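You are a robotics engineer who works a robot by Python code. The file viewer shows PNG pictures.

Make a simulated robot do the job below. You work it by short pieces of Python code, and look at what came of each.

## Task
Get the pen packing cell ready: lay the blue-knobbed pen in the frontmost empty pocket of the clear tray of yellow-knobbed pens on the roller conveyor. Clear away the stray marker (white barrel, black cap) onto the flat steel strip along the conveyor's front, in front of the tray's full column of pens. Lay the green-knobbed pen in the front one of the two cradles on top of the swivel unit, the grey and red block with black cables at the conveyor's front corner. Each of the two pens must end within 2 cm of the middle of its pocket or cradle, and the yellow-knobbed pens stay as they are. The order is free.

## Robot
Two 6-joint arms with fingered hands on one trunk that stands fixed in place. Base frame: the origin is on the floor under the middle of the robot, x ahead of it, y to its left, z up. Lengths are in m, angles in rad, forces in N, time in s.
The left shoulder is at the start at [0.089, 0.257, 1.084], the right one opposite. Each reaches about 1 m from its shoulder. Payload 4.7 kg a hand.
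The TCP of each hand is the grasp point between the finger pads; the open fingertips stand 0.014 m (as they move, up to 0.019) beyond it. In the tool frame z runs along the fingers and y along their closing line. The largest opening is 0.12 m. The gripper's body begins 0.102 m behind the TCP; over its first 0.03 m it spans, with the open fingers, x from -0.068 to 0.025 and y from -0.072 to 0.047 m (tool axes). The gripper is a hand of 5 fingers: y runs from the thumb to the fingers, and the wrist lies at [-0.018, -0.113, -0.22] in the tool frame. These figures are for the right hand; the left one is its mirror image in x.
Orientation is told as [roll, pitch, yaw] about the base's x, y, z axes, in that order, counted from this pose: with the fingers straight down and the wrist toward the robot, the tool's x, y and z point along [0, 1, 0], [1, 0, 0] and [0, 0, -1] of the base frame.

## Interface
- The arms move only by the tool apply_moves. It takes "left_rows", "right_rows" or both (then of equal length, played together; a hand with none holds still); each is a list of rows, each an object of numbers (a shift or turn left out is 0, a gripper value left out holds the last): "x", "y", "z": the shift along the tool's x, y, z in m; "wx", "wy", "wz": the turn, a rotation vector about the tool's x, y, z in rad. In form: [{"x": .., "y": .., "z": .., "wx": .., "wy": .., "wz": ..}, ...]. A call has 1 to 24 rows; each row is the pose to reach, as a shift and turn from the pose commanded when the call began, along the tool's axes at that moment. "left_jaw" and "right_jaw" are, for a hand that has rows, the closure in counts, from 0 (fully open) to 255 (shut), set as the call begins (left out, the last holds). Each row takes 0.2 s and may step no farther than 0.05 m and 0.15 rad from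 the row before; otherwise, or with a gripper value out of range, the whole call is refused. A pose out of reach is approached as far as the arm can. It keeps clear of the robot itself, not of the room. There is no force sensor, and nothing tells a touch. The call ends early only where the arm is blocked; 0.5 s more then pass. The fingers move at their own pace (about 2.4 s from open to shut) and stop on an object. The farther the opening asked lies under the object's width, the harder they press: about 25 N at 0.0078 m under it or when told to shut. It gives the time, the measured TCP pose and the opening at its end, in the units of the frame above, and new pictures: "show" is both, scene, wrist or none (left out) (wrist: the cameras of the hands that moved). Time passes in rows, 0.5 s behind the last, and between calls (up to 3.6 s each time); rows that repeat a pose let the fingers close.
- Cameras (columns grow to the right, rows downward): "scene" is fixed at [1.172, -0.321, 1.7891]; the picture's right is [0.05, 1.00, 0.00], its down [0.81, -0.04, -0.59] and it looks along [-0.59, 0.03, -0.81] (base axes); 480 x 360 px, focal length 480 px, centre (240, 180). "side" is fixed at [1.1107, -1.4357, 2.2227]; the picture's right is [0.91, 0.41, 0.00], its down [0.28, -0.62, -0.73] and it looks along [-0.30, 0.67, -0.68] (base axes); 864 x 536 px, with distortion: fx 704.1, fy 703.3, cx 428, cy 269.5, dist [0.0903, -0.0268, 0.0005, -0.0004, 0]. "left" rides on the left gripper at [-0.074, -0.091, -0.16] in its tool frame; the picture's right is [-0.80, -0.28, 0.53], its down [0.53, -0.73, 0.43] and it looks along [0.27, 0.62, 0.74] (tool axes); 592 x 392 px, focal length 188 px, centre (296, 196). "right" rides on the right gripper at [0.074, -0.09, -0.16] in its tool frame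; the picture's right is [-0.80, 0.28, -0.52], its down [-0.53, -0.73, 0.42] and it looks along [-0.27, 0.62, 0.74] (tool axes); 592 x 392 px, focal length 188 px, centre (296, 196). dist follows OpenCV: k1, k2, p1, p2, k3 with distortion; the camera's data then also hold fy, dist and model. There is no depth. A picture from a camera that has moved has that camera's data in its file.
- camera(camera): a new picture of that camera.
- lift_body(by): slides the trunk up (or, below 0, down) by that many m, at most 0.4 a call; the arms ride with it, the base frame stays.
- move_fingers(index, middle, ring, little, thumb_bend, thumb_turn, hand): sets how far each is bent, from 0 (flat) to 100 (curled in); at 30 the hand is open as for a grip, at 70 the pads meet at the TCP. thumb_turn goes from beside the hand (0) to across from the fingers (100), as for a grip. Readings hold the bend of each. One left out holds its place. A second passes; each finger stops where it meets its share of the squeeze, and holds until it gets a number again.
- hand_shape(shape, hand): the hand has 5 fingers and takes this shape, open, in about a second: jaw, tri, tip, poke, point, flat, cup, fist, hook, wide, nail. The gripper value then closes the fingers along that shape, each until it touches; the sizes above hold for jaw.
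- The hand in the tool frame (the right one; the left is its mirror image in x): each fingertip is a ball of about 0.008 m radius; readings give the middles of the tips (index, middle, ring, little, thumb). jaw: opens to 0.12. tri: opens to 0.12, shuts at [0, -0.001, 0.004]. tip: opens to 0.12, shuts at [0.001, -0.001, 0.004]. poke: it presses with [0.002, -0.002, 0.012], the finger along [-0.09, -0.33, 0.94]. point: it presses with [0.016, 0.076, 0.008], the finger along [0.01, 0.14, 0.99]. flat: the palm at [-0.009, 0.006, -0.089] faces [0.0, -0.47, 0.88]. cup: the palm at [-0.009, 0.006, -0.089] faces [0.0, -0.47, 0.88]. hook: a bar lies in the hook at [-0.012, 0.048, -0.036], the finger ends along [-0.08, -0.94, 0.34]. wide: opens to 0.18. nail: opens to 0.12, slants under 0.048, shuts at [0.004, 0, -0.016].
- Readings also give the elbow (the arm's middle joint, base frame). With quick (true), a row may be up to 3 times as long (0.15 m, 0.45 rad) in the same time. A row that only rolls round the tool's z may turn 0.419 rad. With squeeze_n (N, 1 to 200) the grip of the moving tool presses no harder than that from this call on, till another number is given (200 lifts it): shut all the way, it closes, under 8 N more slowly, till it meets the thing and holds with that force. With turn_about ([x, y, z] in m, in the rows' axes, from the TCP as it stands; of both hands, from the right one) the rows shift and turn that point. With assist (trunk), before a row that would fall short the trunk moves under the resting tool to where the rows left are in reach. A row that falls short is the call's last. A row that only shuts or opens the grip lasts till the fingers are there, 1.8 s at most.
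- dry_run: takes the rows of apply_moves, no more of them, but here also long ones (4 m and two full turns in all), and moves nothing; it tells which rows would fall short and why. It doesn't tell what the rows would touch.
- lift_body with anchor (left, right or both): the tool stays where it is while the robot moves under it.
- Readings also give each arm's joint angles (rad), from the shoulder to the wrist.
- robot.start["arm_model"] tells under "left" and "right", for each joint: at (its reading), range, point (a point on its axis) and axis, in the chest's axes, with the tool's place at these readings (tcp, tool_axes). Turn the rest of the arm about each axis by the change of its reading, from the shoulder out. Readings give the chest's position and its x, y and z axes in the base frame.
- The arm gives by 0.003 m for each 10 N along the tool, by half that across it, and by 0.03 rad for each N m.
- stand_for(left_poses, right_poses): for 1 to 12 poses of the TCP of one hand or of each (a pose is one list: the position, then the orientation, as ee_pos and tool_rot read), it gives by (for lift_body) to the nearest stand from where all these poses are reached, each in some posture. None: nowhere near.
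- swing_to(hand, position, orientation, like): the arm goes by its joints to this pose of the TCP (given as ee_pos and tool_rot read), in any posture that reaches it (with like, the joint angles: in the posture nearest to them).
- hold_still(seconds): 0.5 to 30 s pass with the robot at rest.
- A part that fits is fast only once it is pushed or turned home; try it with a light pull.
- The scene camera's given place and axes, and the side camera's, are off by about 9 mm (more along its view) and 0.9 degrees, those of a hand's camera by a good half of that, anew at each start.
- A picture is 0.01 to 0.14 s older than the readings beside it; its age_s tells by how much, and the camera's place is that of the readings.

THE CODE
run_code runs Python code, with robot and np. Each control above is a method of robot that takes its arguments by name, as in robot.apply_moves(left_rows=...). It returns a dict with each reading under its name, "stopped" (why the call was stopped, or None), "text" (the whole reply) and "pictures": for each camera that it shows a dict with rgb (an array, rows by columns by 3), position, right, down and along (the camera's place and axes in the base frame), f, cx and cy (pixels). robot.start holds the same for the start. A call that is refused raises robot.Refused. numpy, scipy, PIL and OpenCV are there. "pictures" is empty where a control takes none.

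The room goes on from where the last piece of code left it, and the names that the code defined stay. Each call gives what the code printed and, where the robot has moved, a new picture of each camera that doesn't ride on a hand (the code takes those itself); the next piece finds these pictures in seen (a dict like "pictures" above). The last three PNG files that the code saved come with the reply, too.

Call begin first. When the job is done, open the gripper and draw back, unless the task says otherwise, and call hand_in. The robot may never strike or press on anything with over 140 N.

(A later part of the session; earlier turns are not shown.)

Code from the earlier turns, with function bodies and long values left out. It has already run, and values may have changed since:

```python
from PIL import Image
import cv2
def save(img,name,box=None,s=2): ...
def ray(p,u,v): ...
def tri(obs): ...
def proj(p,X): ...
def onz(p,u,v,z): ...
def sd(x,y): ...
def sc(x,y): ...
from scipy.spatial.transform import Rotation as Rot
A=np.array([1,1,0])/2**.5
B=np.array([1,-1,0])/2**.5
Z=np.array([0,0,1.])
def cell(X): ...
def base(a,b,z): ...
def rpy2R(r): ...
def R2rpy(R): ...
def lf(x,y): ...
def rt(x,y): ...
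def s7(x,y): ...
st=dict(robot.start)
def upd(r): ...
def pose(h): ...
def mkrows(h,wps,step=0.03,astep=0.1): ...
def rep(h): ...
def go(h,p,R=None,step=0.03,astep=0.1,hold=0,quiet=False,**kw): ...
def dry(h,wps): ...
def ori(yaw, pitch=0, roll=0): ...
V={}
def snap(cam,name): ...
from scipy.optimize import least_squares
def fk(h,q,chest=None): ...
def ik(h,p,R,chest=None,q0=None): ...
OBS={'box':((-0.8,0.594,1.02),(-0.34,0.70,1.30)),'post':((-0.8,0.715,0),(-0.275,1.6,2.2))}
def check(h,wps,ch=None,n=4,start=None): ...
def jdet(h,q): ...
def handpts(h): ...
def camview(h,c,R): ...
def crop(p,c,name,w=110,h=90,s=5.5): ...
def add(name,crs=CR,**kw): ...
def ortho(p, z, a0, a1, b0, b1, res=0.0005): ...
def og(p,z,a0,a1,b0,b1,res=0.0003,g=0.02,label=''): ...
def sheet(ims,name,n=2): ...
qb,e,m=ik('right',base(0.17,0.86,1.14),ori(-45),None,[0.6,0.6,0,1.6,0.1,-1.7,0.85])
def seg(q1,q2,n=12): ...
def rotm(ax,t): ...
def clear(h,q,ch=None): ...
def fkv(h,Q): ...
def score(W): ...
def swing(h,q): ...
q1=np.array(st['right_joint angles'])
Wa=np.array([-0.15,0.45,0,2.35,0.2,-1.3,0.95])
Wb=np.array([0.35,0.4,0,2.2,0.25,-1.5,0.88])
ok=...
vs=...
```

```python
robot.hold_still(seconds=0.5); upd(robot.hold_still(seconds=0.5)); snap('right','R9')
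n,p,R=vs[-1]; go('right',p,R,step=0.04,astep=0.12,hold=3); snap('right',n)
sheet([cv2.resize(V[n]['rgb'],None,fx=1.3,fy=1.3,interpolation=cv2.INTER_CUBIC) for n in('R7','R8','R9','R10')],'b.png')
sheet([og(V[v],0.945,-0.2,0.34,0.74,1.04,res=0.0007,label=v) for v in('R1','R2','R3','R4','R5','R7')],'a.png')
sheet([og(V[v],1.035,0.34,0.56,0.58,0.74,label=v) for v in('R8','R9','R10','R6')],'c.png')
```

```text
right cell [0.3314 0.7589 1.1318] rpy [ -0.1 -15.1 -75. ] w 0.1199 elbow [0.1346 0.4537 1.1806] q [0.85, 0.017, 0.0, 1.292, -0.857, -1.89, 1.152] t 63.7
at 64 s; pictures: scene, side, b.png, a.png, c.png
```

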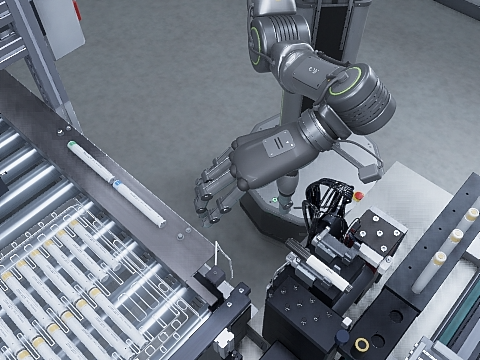

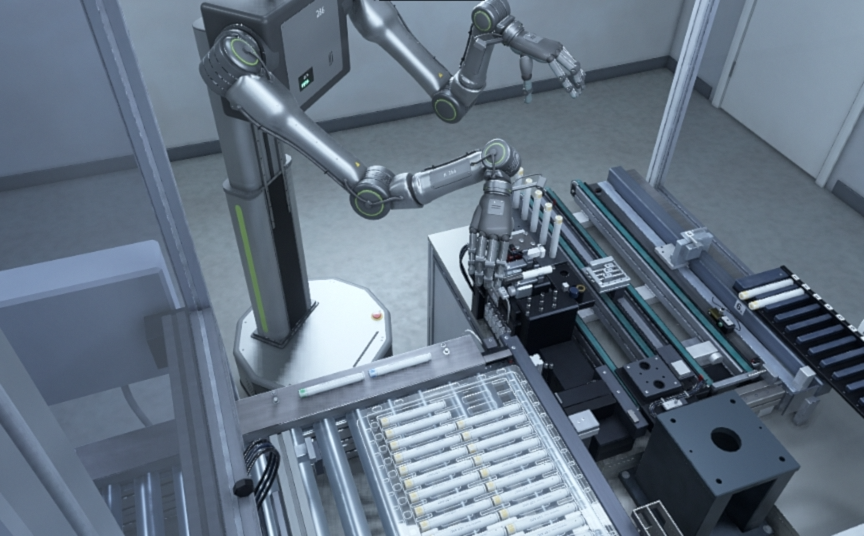

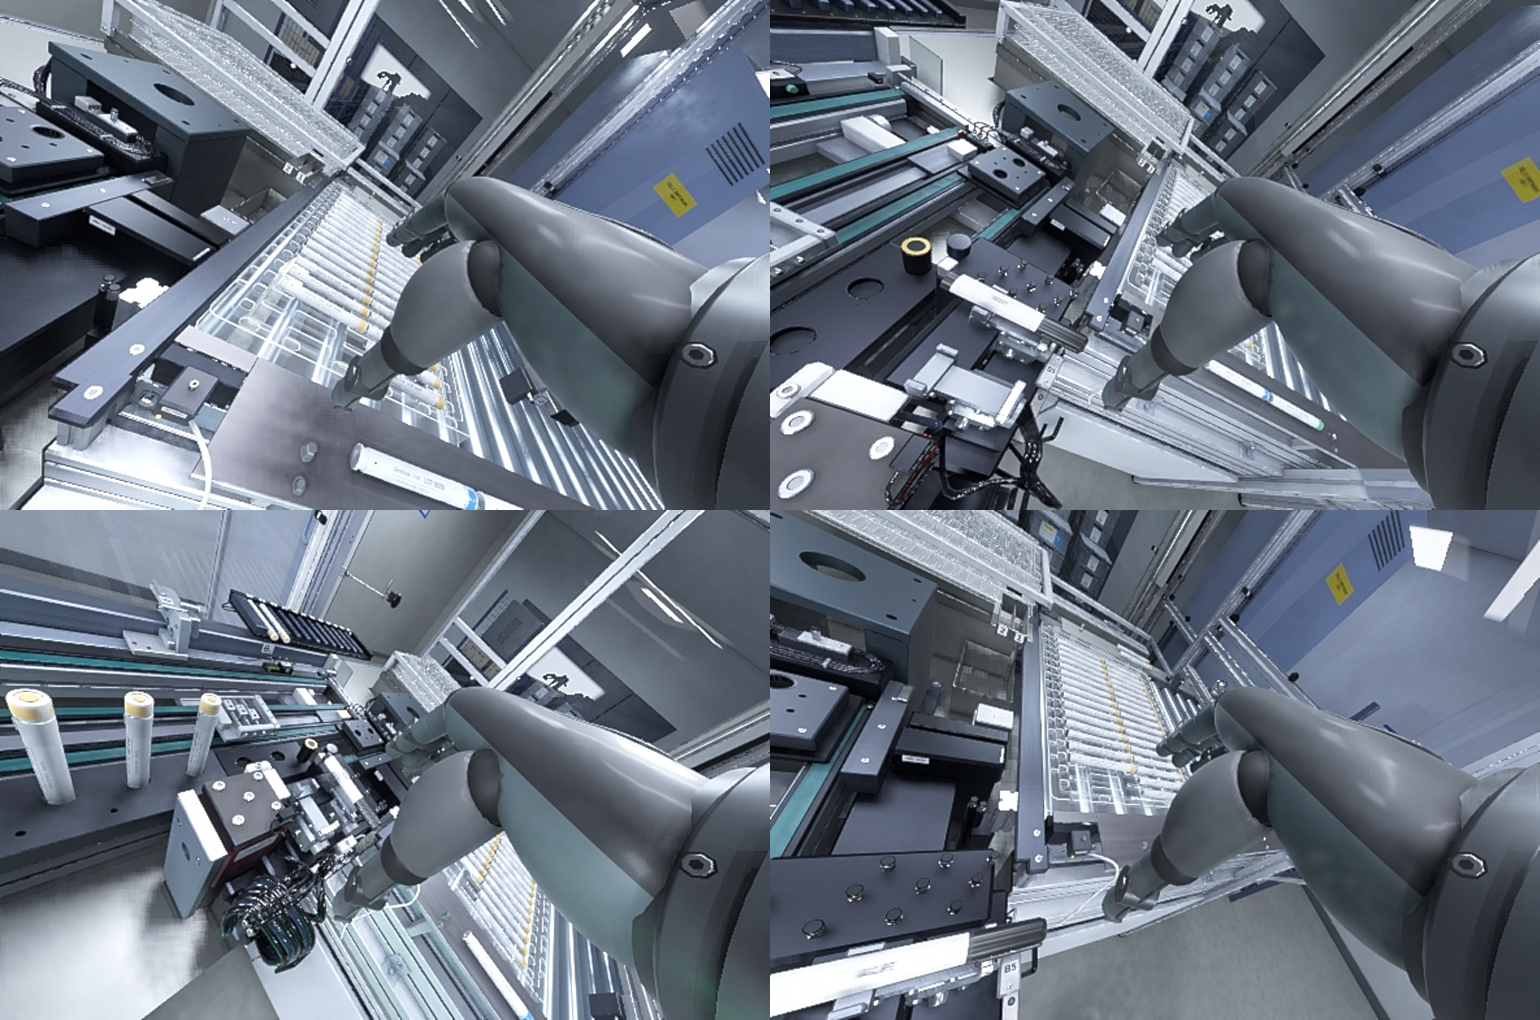

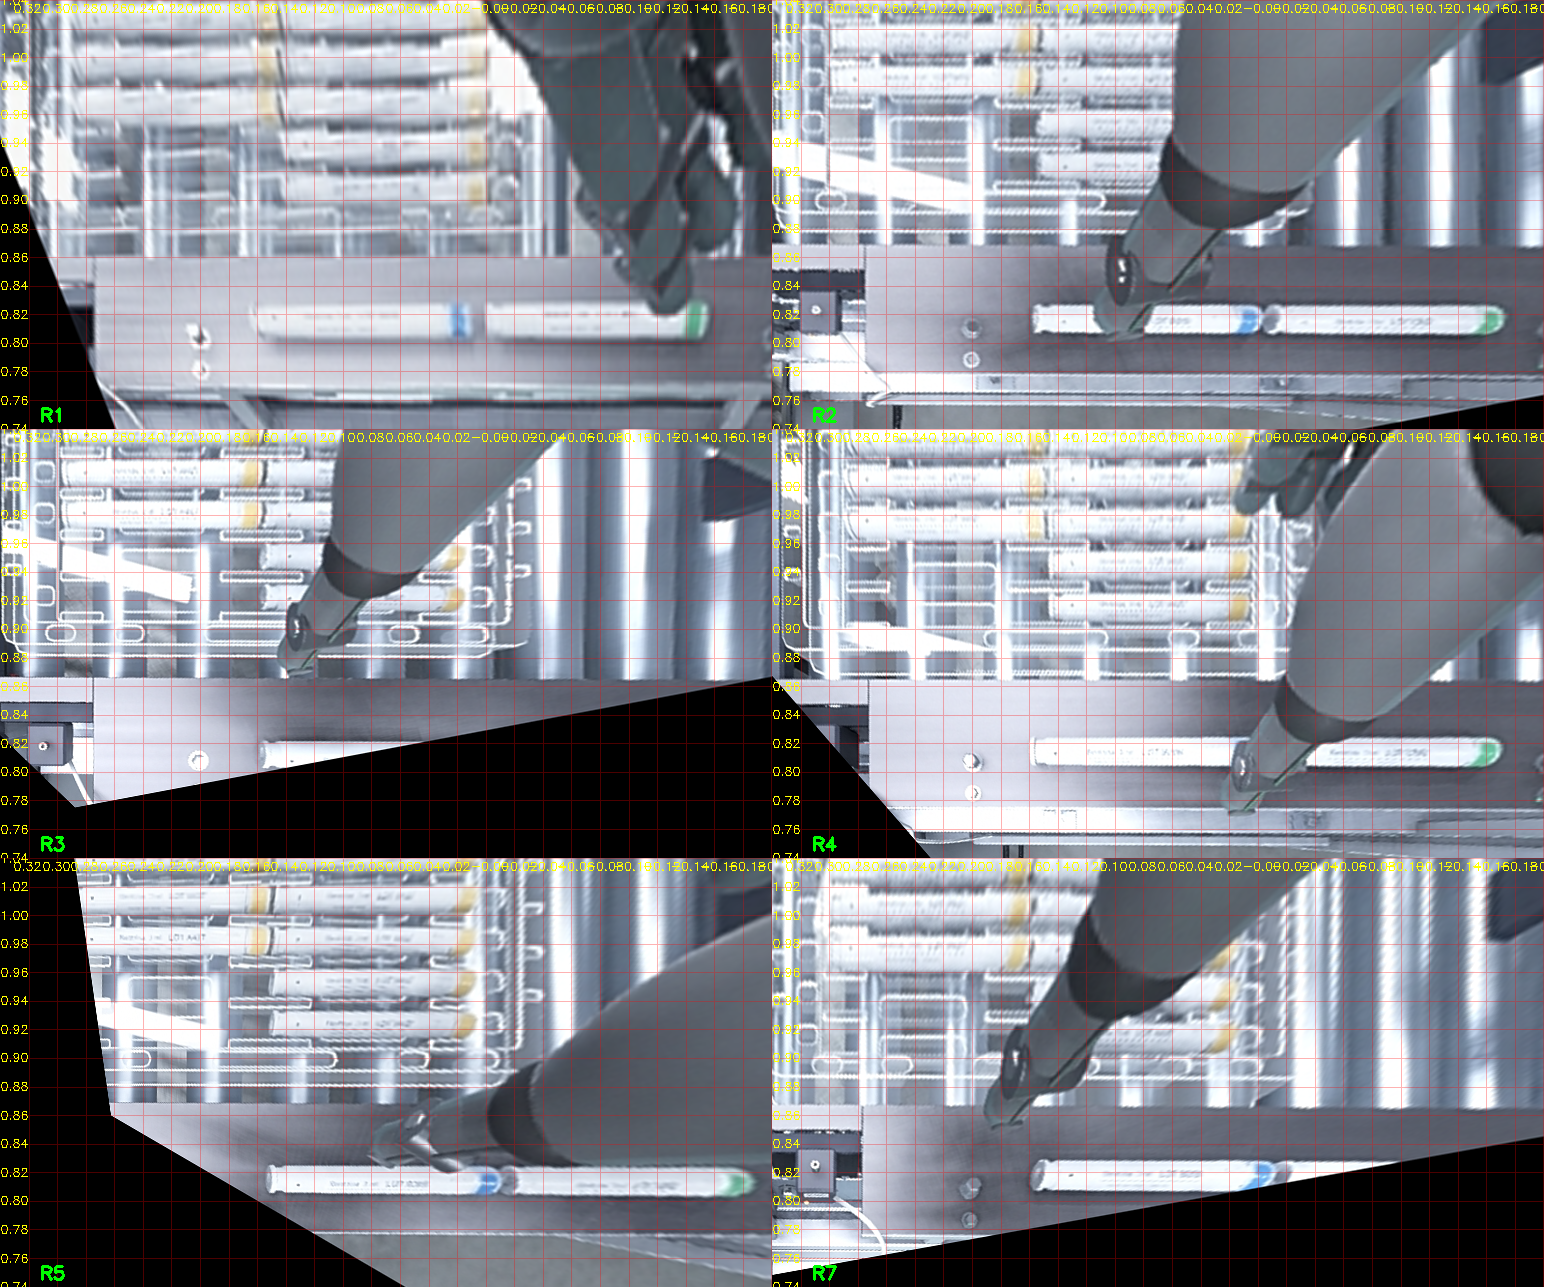

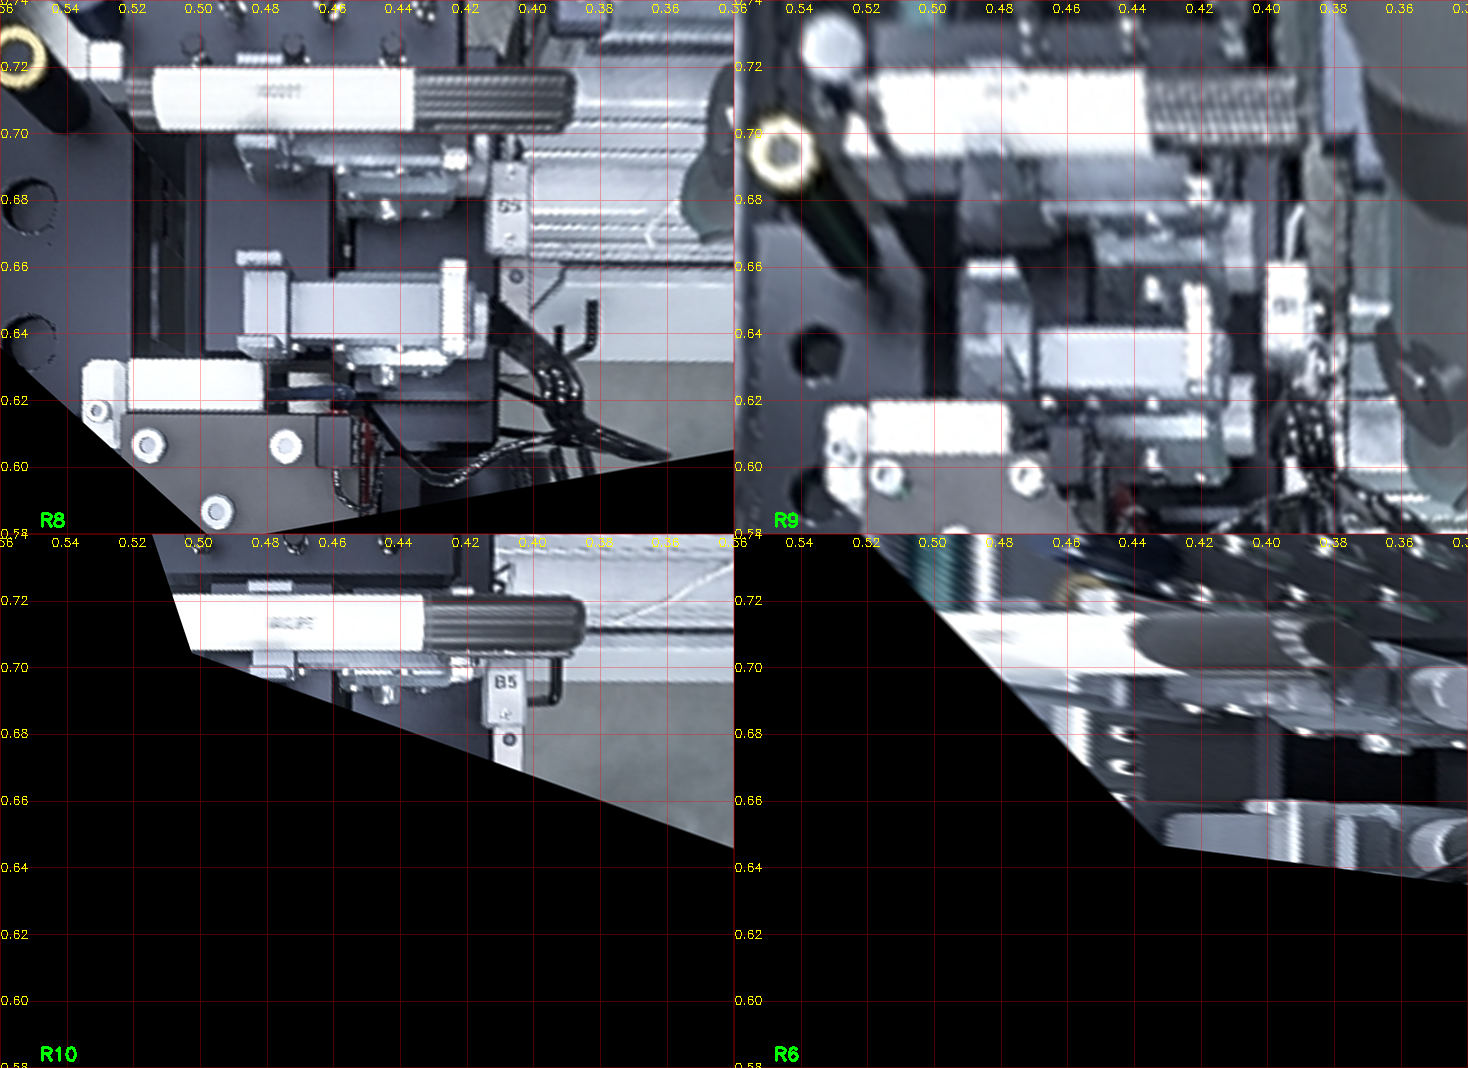

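```python
import copy
mask=np.full((392,592),255,np.uint8)
poly=np.array([(740,450),(790,395),(860,340),(930,330),(1100,390),(1330,480),(1480,480),(1480,980),(1220,980),(1210,810),(1050,740),(960,630),(820,725),(750,770),(670,800),(630,790),(640,720),(730,640),(760,560),(800,510),(760,500)])/2.5
MR=mask.copy();cv2.fillPoly(MR,[poly.astype(np.int32)],0);MR=cv2.erode(MR,np.ones((13,13),np.uint8))
ML=MR[:,::-1].copy()
for v in V.values(): v.setdefault('raw',{k:np.array(v[k]) for k in('position','right','down','along')})
def mask_of(p): return {'right':MR,'left':ML}.get(p['cam'],np.full(p['rgb'].shape[:2],255,np.uint8))
def patch(p,X,res,n):
    c=cell(X);h=res*n
    g=(np.arange(2*n+1)-n)*res
    Y=(c[0]-g)[None,:,None]*A+(c[1]-g)[:,None,None]*B+c[2]*Z-p['position']
    zc=Y@p['along']
    if zc.min()<0.03: return None
    x=Y@p['right']/zc;y=Y@p['down']/zc
    if 'dist' in p:
        k=p['dist'];r2=x*x+y*y;s=1+k[0]*r2+k[1]*r2*r2;x,y=x*s+2*k[2]*x*y+k[3]*(r2+2*x*x), y*s+k[2]*(r2+2*y*y)+2*k[3]*x*y
    u=(p['cx']+p['f']*x-.5).astype(np.float32);v=(p['cy']+p.get('fy',p['f'])*y-.5).astype(np.float32)
    H,Wd=p['rgb'].shape[:2];uc,vc=u[n,n],v[n,n]
    if not(4<uc<Wd-5 and 4<vc<H-5) or mask_of(p)[int(vc),int(uc)]==0: return None
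    if 'g' not in p: p['g']=cv2.cvtColor(np.ascontiguousarray(p['rgb']),cv2.COLOR_RGB2GRAY).astype(np.float32)
    return cv2.remap(p['g'],u,v,cv2.INTER_CUBIC,borderMode=cv2.BORDER_REPLICATE)
LM={'bolt1':(0.200,0.808,0.942),'bolt2':(0.200,0.786,0.94),'sens':(0.308,0.819,0.943),'railf':(0.357,0.802,0.932),'railr':(0.357,0.84,0.932),'yring':(0.578,0.75,0.98),'pb1':(0.472,0.605,1.031),'pb2':(0.514,0.605,1.031),'pbc':(0.493,0.585,1.031),'pb3':(0.472,0.564,1.031),'pb4':(0.514,0.564,1.031),'bring':(0.39,0.671,0.964),'B5':(0.396,0.693,0.982),'PR':(0.48,0.661,1.037),'mtext':(0.473,0.709,1.042),'bolt3':(-0.2,0.808,0.942),'bolt4':(-0.2,0.786,0.94)}
names=[n for n in V]
rowsim=[]
for l,c in LM.items():
    row=[]
    for n in names:
        pt=patch(V[n],base(*c),0.0006,30); im=np.zeros((61,61)) if pt is None else pt
        im=np.clip(im,0,255).astype(np.uint8);im=cv2.resize(im,(80,80));cv2.putText(im,n,(0,9),0,.3,255,1);row.append(im)
    rowsim.append(np.hstack(row))
Image.fromarray(np.vstack(rowsim)).save('a.png');print(names)
```

```text
['L0', 'R0', 'S0', 'D0', 'L1', 'L2', 'L3', 'L4', 'L5', 'R1', 'R2', 'R3', 'R4', 'R5', 'R6', 'R7', 'R8', 'R9', 'R10']
at 64 s; pictures: a.png
```

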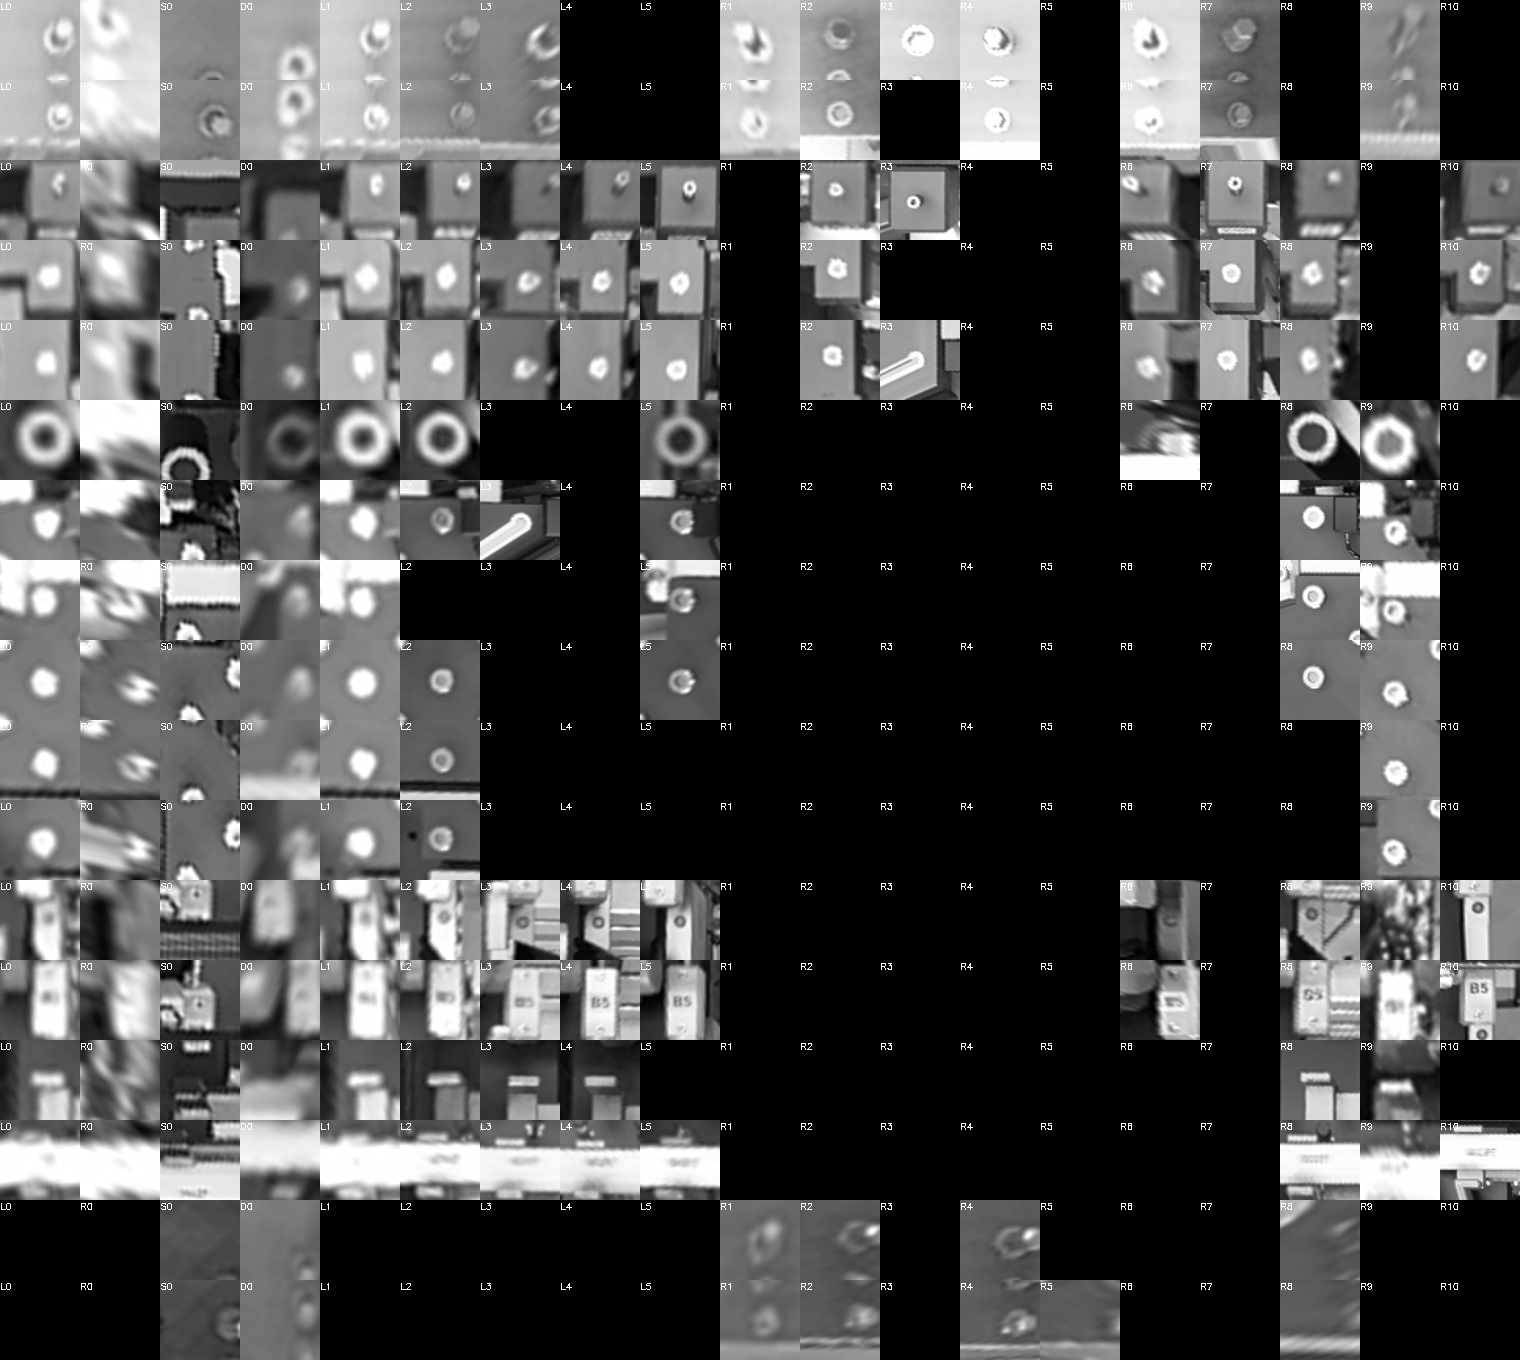

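```python
reads=[(59,39),(375,39),(460,37),(751,43),(839,35),(917,40),(998,41),(1151,40),(1238,37),(296,65),
(60,117),(375,117),(462,116),(755,122),(839,114),(997,120),(1149,120),(1239,115),
(59,184),(376,184),(464,183),(622,178),(690,188),(836,189),(913,202),(1130,183),(1235,183),(1334,177),(1502,185),(289,236),
(48,276),(366,276),(446,276),(528,281),(602,281),(680,282),(837,268),(1153,281),(1231,273),(1312,273),(1480,273),(298,289),(198,316),
(46,362),(363,362),(441,362),(525,369),(598,369),(677,370),(832,355),(916,359),(1149,367),(1227,359),(1309,359),(1476,360),(293,376),
(45,437),(362,438),(441,438),(680,440),(1312,437),(1387,444),(185,471),(292,441),
(46,522),(364,522),(443,520),(521,522),(682,521),(1314,517),(1395,531),(192,553),(300,522),
(44,601),(361,601),(682,600),(1313,596),(1393,610),(187,634),(297,599),
(44,682),(362,682),(441,680),(682,681),(1313,677),(1394,692),(190,716),(300,682),
(45,763),(363,763),(441,760),(1395,773),(193,796),(43,842),(361,842),(440,838),(1394,852),(187,876),
(48,918),(366,917),(444,916),(523,922),(598,922),(680,922),(1171,921),(1312,914),(1478,908),
(444,997),(524,1002),(600,1002),(682,1001),(1175,1002),(1313,994),(1479,988),
(47,1079),(364,1080),(444,1079),(524,1081),(600,1081),(1316,1077),(1396,1087),
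(445,1159),(524,1162),(602,1162),(682,1162),(1315,1156),(1394,1167),(1481,1152),
(764,1241),(858,1236),(1014,1242),(764,1323),(859,1317),(1016,1324)]
OB={};ln=list(LM)
for x,y in reads:
    n=names[x//80];l=ln[y//80];c=np.array(LM[l])-np.array([(x%80+.5-40),(y%80+.5-40),0])*0.0366/80
    OB.setdefault(l,{})[n]=proj(V[n],base(*c))
OB['bolt1']['S0']=np.array([541/3,709/3]);OB['bolt2']['S0']=np.array([565/3,690/3]);OB['bolt3']['S0']=np.array([181/3,397/3]);OB['bolt4']['S0']=np.array([206/3,383/3]);OB['sens']['S0']=np.array([645/3,818/3]);OB['railr']['S0']=np.array([688/3,913/3])
# far labels
OB['lab2']={'R2':np.array([584,191])/2.5,'L2':np.array([883,147])/2.5,'R3':np.array([293,50])/1.3,'L1':np.array([1127,120])/2.5,'R10':np.array([1003-770,629-510])/1.3,'L0':np.array([902,103])/2}
OB['lab1']={'R2':np.array([608,210])/2.5,'L2':np.array([908,133])/2.5,'R3':np.array([310,65])/1.3,'L1':np.array([1161,110])/2.5,'R10':np.array([1019-770,636-510])/1.3,'L0':np.array([928,97])/2}
OB['hole']={'R2':np.array([344,35])/2.5,'L2':np.array([739,247])/2.5,'R7':np.array([174,94])/1.3,'L1':np.array([944,186])/2.5,'R10':np.array([834-770,566-510])/1.3,'L0':np.array([758,154])/2,'D0':np.array([725.5,439.5])}
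cams=['left','right','scene','side'];CAL={c:np.zeros(6) for c in cams}
def corr(p,x):
    r=p['raw'];M=np.array([r['right'],r['down'],r['along']]).T;M2=M@Rot.from_rotvec(x[3:]).as_matrix()
    q={k:p[k] for k in('f','fy','cx','cy','dist') if k in p};q.update(position=r['position']+M@x[:3],right=M2[:,0],down=M2[:,1],along=M2[:,2]);return q
def BA():
    ln=list(OB);vn=sorted({v for d in OB.values() for v in d if V[v]['cam'] in('left','right')})
    X0=[tri([(V[v],*uv) for v,uv in OB[l].items()])[0] for l in ln]
    def f(x):
        C={}
        for v in {v for d in OB.values() for v in d}:
            i=cams.index(V[v]['cam']);y=x[6*i:6*i+6].copy()
            if v in vn: j=24+3*len(ln)+6*vn.index(v);y+=x[j:j+6]
            C[v]=corr(V[v],y)
        r=[(proj(C[v],x[24+3*k:27+3*k])-uv)/0.35 for k,l in enumerate(ln) for v,uv in OB[l].items()]
        pr=x[:24]/np.r_[np.tile([.003]*3+[.005]*3,2),np.tile([.008]*3+[.012]*3,2)]
        return np.r_[np.concatenate(r),pr,x[24+3*len(ln):]/np.tile([.0003]*3+[.0012]*3,len(vn))]
    s=least_squares(f,np.r_[np.zeros(24),np.concatenate(X0),np.zeros(6*len(vn))],loss='soft_l1',f_scale=1.5,x_scale=1e-3)
    sd_=np.sqrt(np.diag(np.linalg.inv(s.jac.T@s.jac)));print('rms',np.sqrt(np.mean(s.fun**2)))
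    for i,c in enumerate(cams): CAL[c]=s.x[6*i:6*i+6];print(c,CAL[c],sd_[6*i:6*i+6])
    for k,l in enumerate(ln): print(l,cell(s.x[24+3*k:27+3*k]),sd_[24+3*k:27+3*k])
    for v,p in V.items():
        y=CAL[p['cam']].copy()
        if v in vn: j=24+3*len(ln)+6*vn.index(v);y+=s.x[j:j+6]
        p.update(corr(p,y))
BA()
def snap(cam,name):
    r=upd(robot.camera(camera=cam)); p=dict(r['pictures'][cam])
    if cam in('left','right'): p['tcp']=pose(cam)
    p['cam']=cam;p['raw']={k:np.array(p[k]) for k in('position','right','down','along')};p.update(corr(p,CAL[cam])); V[name]=p; return p
sheet([og(V[v],0.947,-0.18,0.24,0.76,0.88,res=0.0003,label=v) for v in('R2','R4','R5','R7')],'a.png',1)
```

```text
rms 0.6600563869282556
left [ 0.0026 -0.0005 -0.0034 -0.0092 -0.0116 -0.0016] [0.0008 0.0008 0.0007 0.0017 0.0015 0.0014]
right [ 0.0057  0.0019 -0.0021 -0.0074 -0.0102 -0.0025] [0.0007 0.0007 0.0007 0.0014 0.0018 0.0015]
scene [-0.011   0.0012  0.0015 -0.0094 -0.0006 -0.0021] [0.0042 0.0052 0.0016 0.0056 0.0041 0.0027]
side [ 0.0004 -0.0047  0.0033 -0.0035  0.0036 -0.0041] [0.0067 0.0058 0.0042 0.0032 0.0038 0.0025]
bolt1 [0.1968 0.8031 0.947 ] [0.0005 0.0005 0.0009]
bolt2 [0.1967 0.7814 0.9466] [0.0005 0.0005 0.0009]
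sens [0.3039 0.8147 0.9574] [0.0005 0.0005 0.0008]
railf [0.3561 0.8001 0.931 ] [0.0005 0.0005 0.0009]
railr [0.3579 0.8353 0.9305] [0.0005 0.0005 0.0009]
yring [0.581  0.7482 0.9754] [0.0008 0.0006 0.001 ]
pb1 [0.4711 0.6014 1.0254] [0.0006 0.0005 0.001 ]
pb2 [0.5155 0.6015 1.0245] [0.0007 0.0006 0.001 ]
pbc [0.4936 0.5803 1.0245] [0.0006 0.0006 0.0011]
pb3 [0.4716 0.5589 1.0242] [0.0007 0.0006 0.0012]
pb4 [0.5156 0.5592 1.024 ] [0.0007 0.0006 0.0012]
bring [0.3882 0.6697 0.9586] [0.0005 0.0005 0.0009]
B5 [0.3938 0.6925 0.9761] [0.0005 0.0005 0.0009]
PR [0.4785 0.6585 1.0337] [0.0006 0.0005 0.0012]
mtext [0.4717 0.7074 1.0383] [0.0006 0.0005 0.001 ]
bolt3 [-0.205   0.8029  0.9486] [0.001  0.0012 0.0018]
bolt4 [-0.2051  0.7804  0.947 ] [0.001  0.0012 0.0018]
lab2 [0.4279 1.298  0.9519] [0.0022 0.0016 0.0018]
lab1 [0.3956 1.2985 0.9511] [0.0023 0.0018 0.0018]
hole [0.6401 1.2309 0.97  ] [0.0014 0.001  0.0013]
at 64 s; pictures: a.png
```

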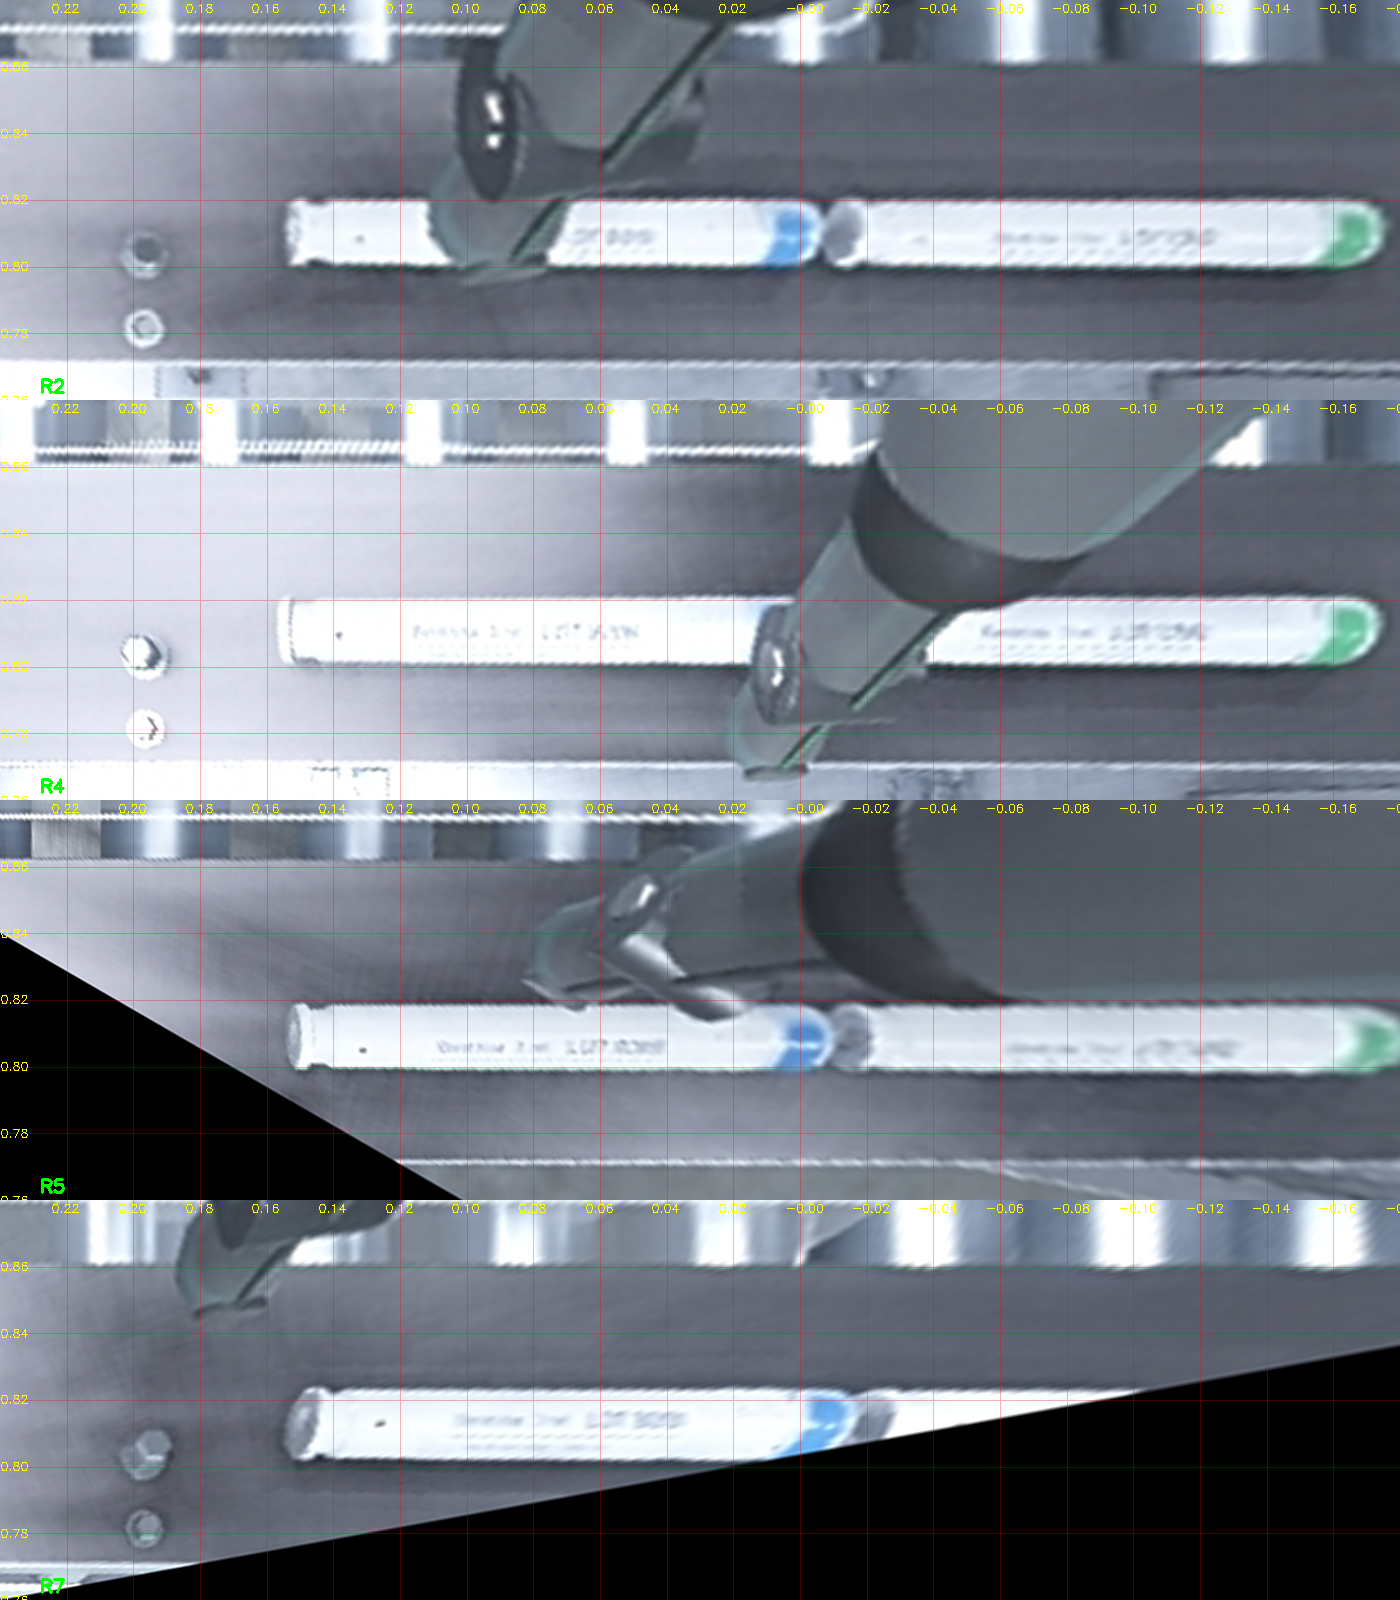

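```python
sheet([og(V[v],0.955,-0.18,0.18,0.78,0.84,res=0.00025,label=v) for v in('R1','R2','R4','R5','R7')],'a.png',1)
sheet([og(V[v],0.930,-0.02,0.34,0.86,1.02,res=0.00046,label=v) for v in('R2','R3','R4','R5','L2','S0')],'b.png',2)
sheet([og(V[v],1.031,0.36,0.54,0.60,0.74,res=0.00035,label=v) for v in('R8','R9','R10','L2','L3','L4','L5','S0','D0')],'c.png',3)
```

```text
at 64 s; pictures: a.png, b.png, c.png
```

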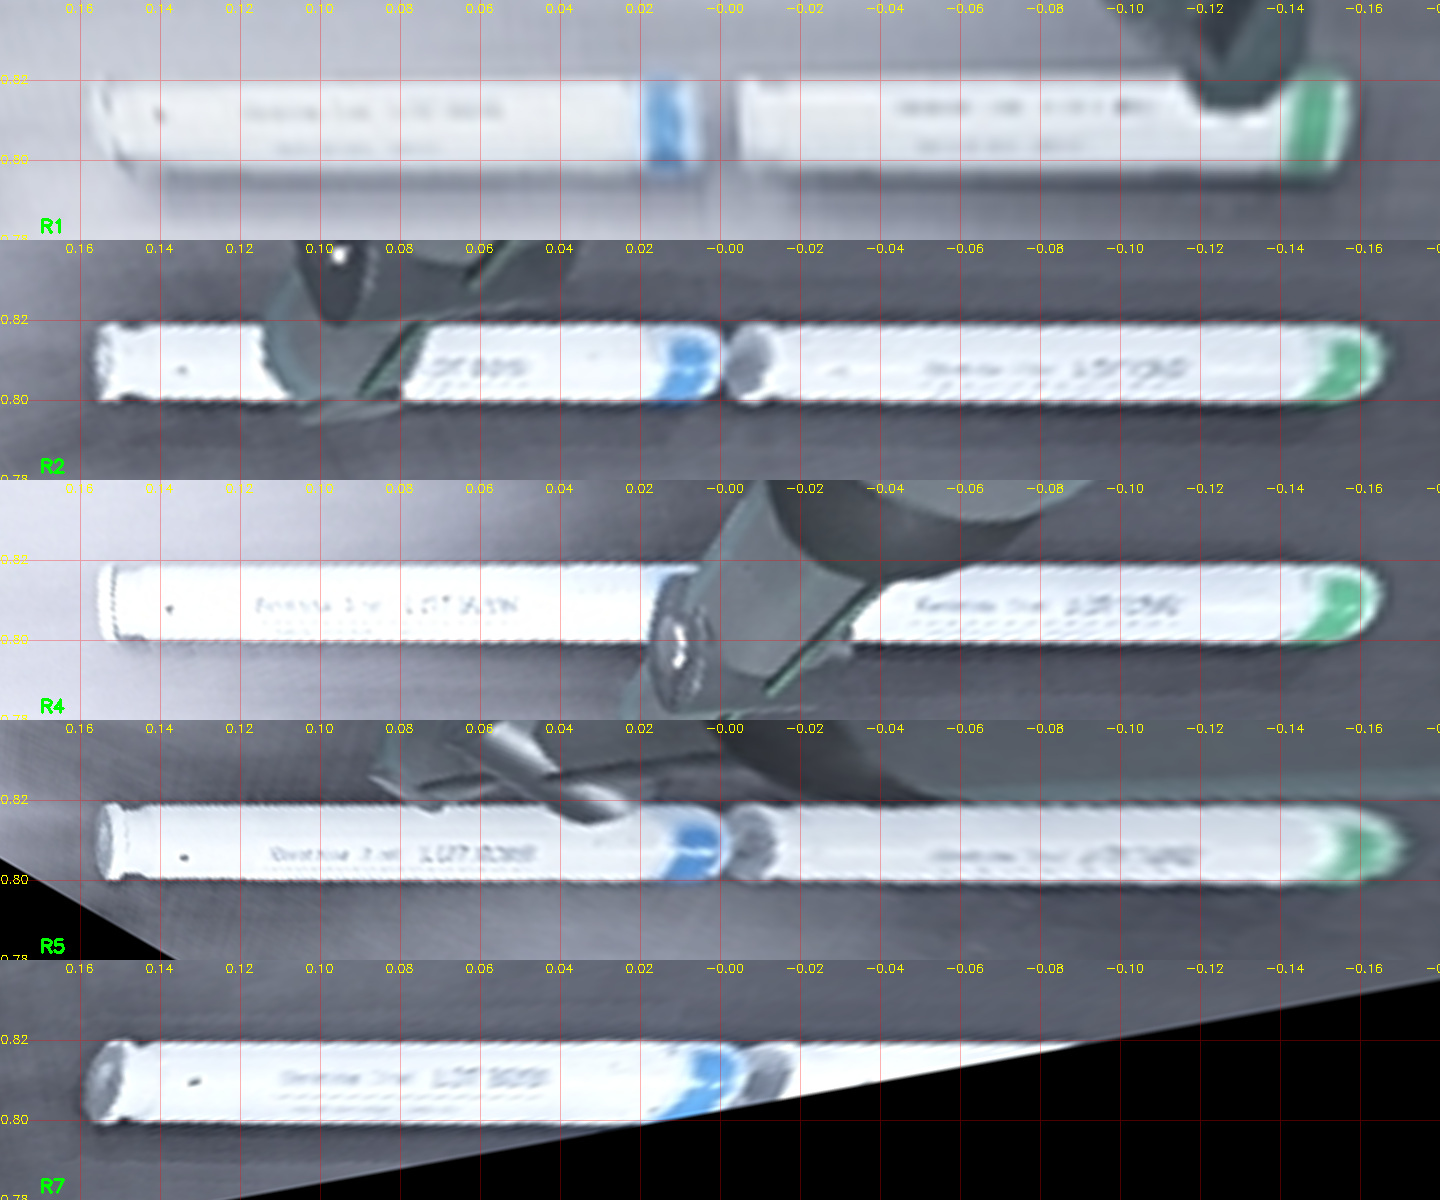

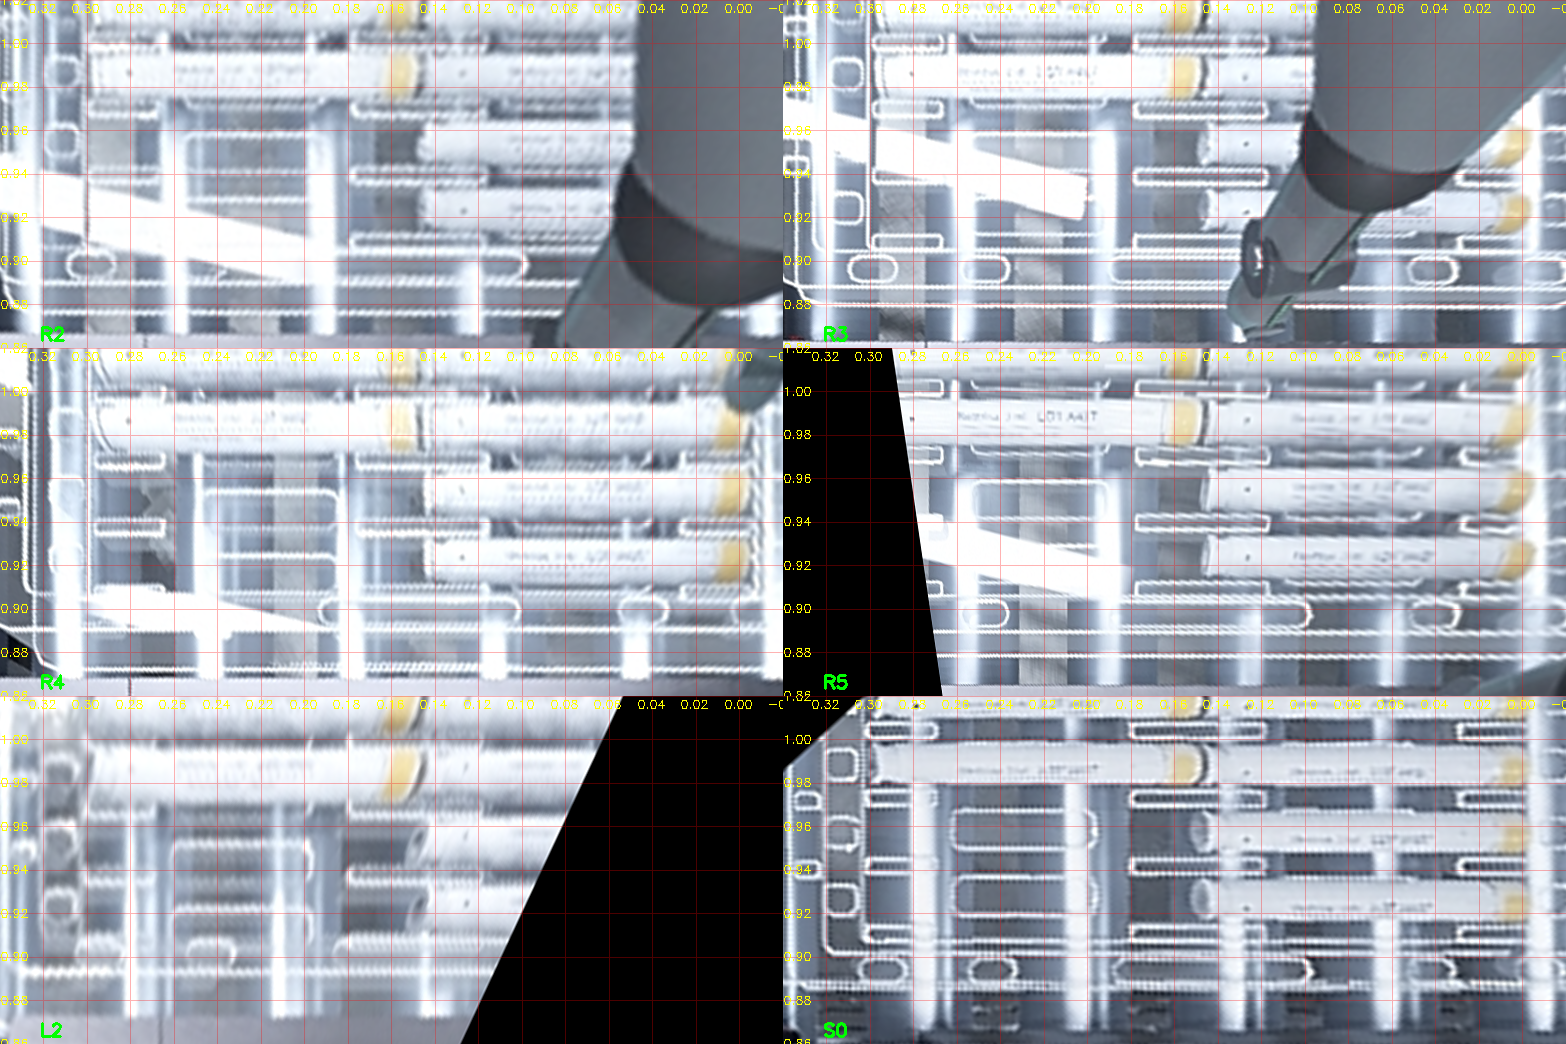

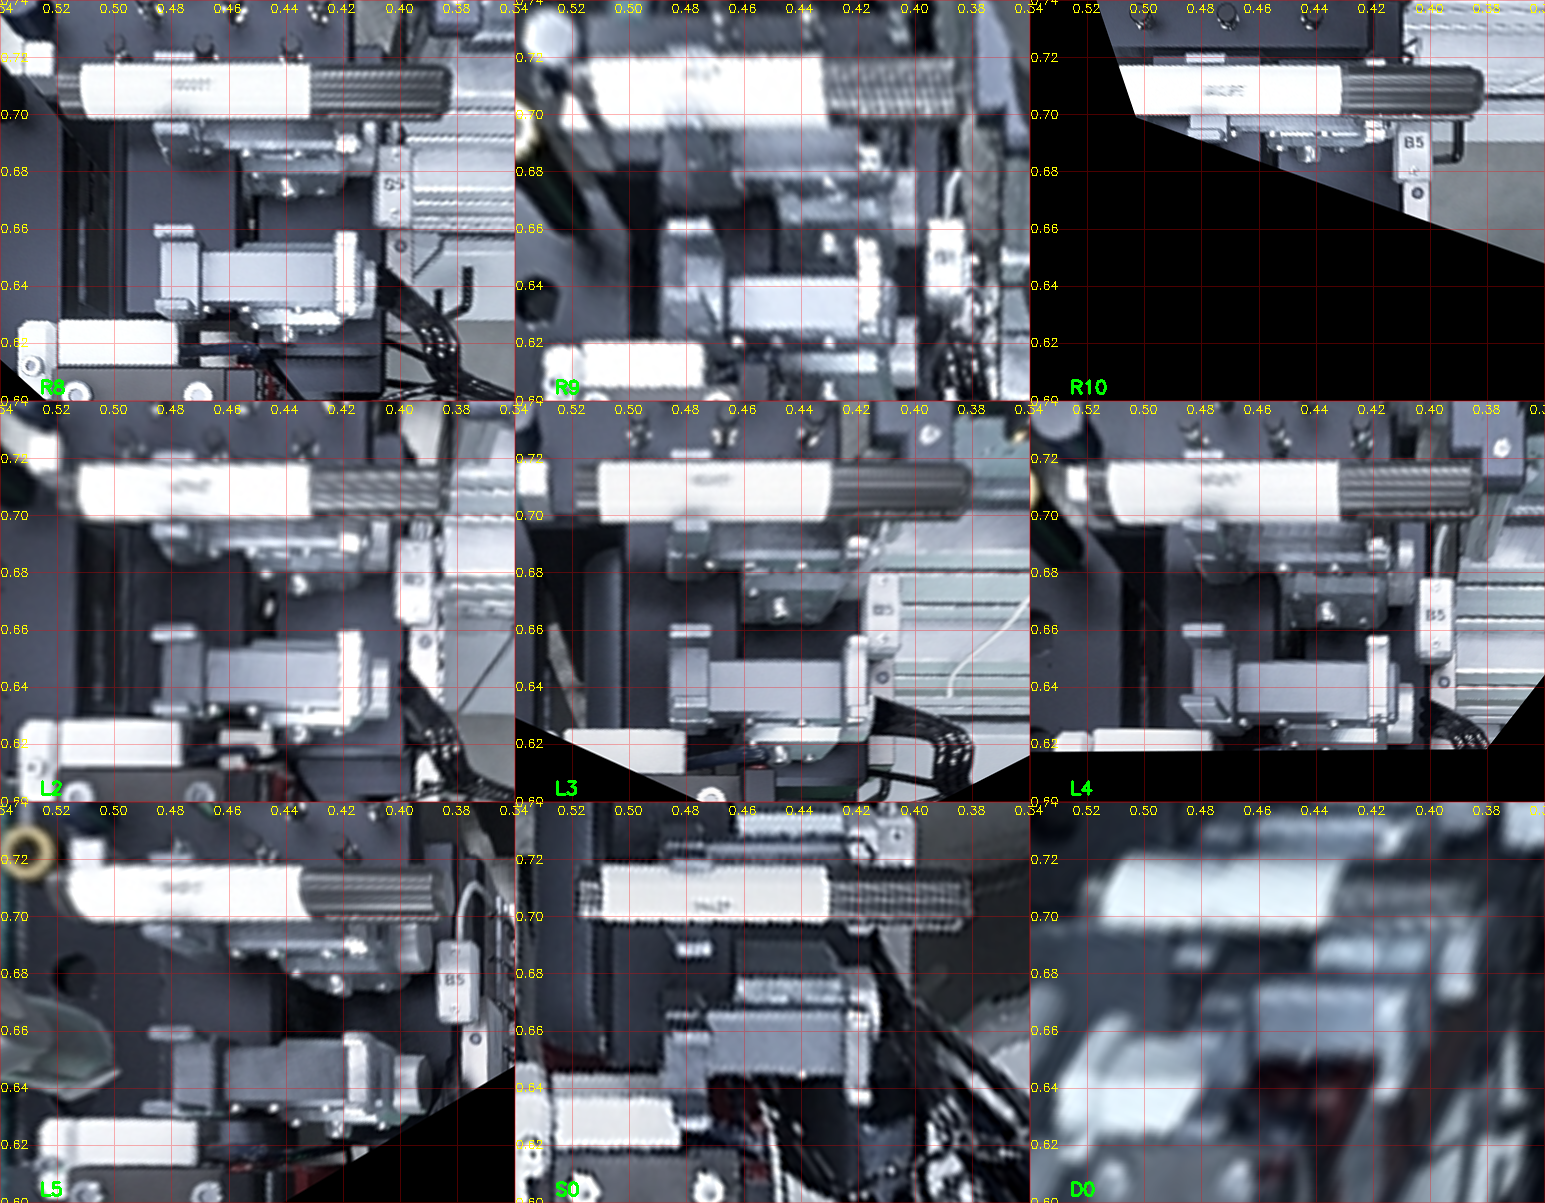

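```python
go('right',base(0.09,0.81,1.06),ori(-45),step=0.04,astep=0.12,hold=1)
def jaw(h,c,n=3,**kw):
    r=upd(robot.apply_moves(**{h+'_rows':[{'x':0.0}]*n,h+'_jaw':int(c)},**kw)); print('jaw',c,'w',st[h+'_gripper_width'],'bend',st[h+'_bend'],'tips',st[h+'_fingertips']); return r
upd(robot.hand_shape(shape='tri',hand='right'));print(st['right_gripper_width'],st['right_bend'],st['right_fingertips'])
for c in (120,160,190,215):
    jaw('right',c,6)
p=snap('right','t');save(p['rgb'],'a.png',(150,80,450,380),4)
save(snap('scene','t2')['rgb'],'b.png',(20,60,220,260),5)
save(snap('side','t3')['rgb'],'c.png',(300,220,480,400),5)
```

```text
right cell [0.0892 0.8134 1.0575] rpy [  0.1   0.1 -44.9] w 0.1199 elbow [-0.1778  0.5348  1.1376] q [0.363, 0.621, 0.0, 1.81, 0.152, -1.721, 0.867] t 66.0
0.1185 [31.0, 30.0, 92.0, 92.0, 31.0, 97.0] [[0.0099, 0.0681, 0.0043], [-0.011, 0.0683, 0.0051], [-0.0301, -0.0093, -0.0601], [-0.0432, -0.0118, -0.0661], [-0.0006, -0.0689, 0.0013]]
jaw 120 w 0.0628 bend [49.0, 49.0, 95.0, 96.0, 49.0, 100.0] tips [[0.0094, 0.0405, 0.0036], [-0.0103, 0.0403, 0.0036], [-0.0297, -0.0089, -0.0656], [-0.0437, -0.0099, -0.0741], [0.0003, -0.0408, 0.0035]]
jaw 160 w 0.0464 bend [55.0, 55.0, 95.0, 96.0, 54.0, 100.0] tips [[0.0103, 0.0294, 0.0048], [-0.0099, 0.0307, 0.0041], [-0.0304, -0.0077, -0.0647], [-0.0435, -0.0098, -0.073], [0.0004, -0.0323, 0.0033]]
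jaw 190 w 0.0313 bend [60.0, 60.0, 95.0, 96.0, 60.0, 100.0] tips [[0.0092, 0.0246, 0.0041], [-0.0104, 0.0243, 0.0038], [-0.0284, -0.0082, -0.0665], [-0.0435, -0.0098, -0.073], [0.0009, -0.0248, 0.0024]]
jaw 215 w 0.0179 bend [64.0, 64.0, 95.0, 96.0, 64.0, 100.0] tips [[0.0098, 0.0161, 0.0049], [-0.0104, 0.0178, 0.0052], [-0.0297, -0.0077, -0.0657], [-0.0434, -0.0101, -0.0739], [-0.0003, -0.0191, 0.0039]]
at 76 s; pictures: scene, side, a.png, b.png, c.png
```

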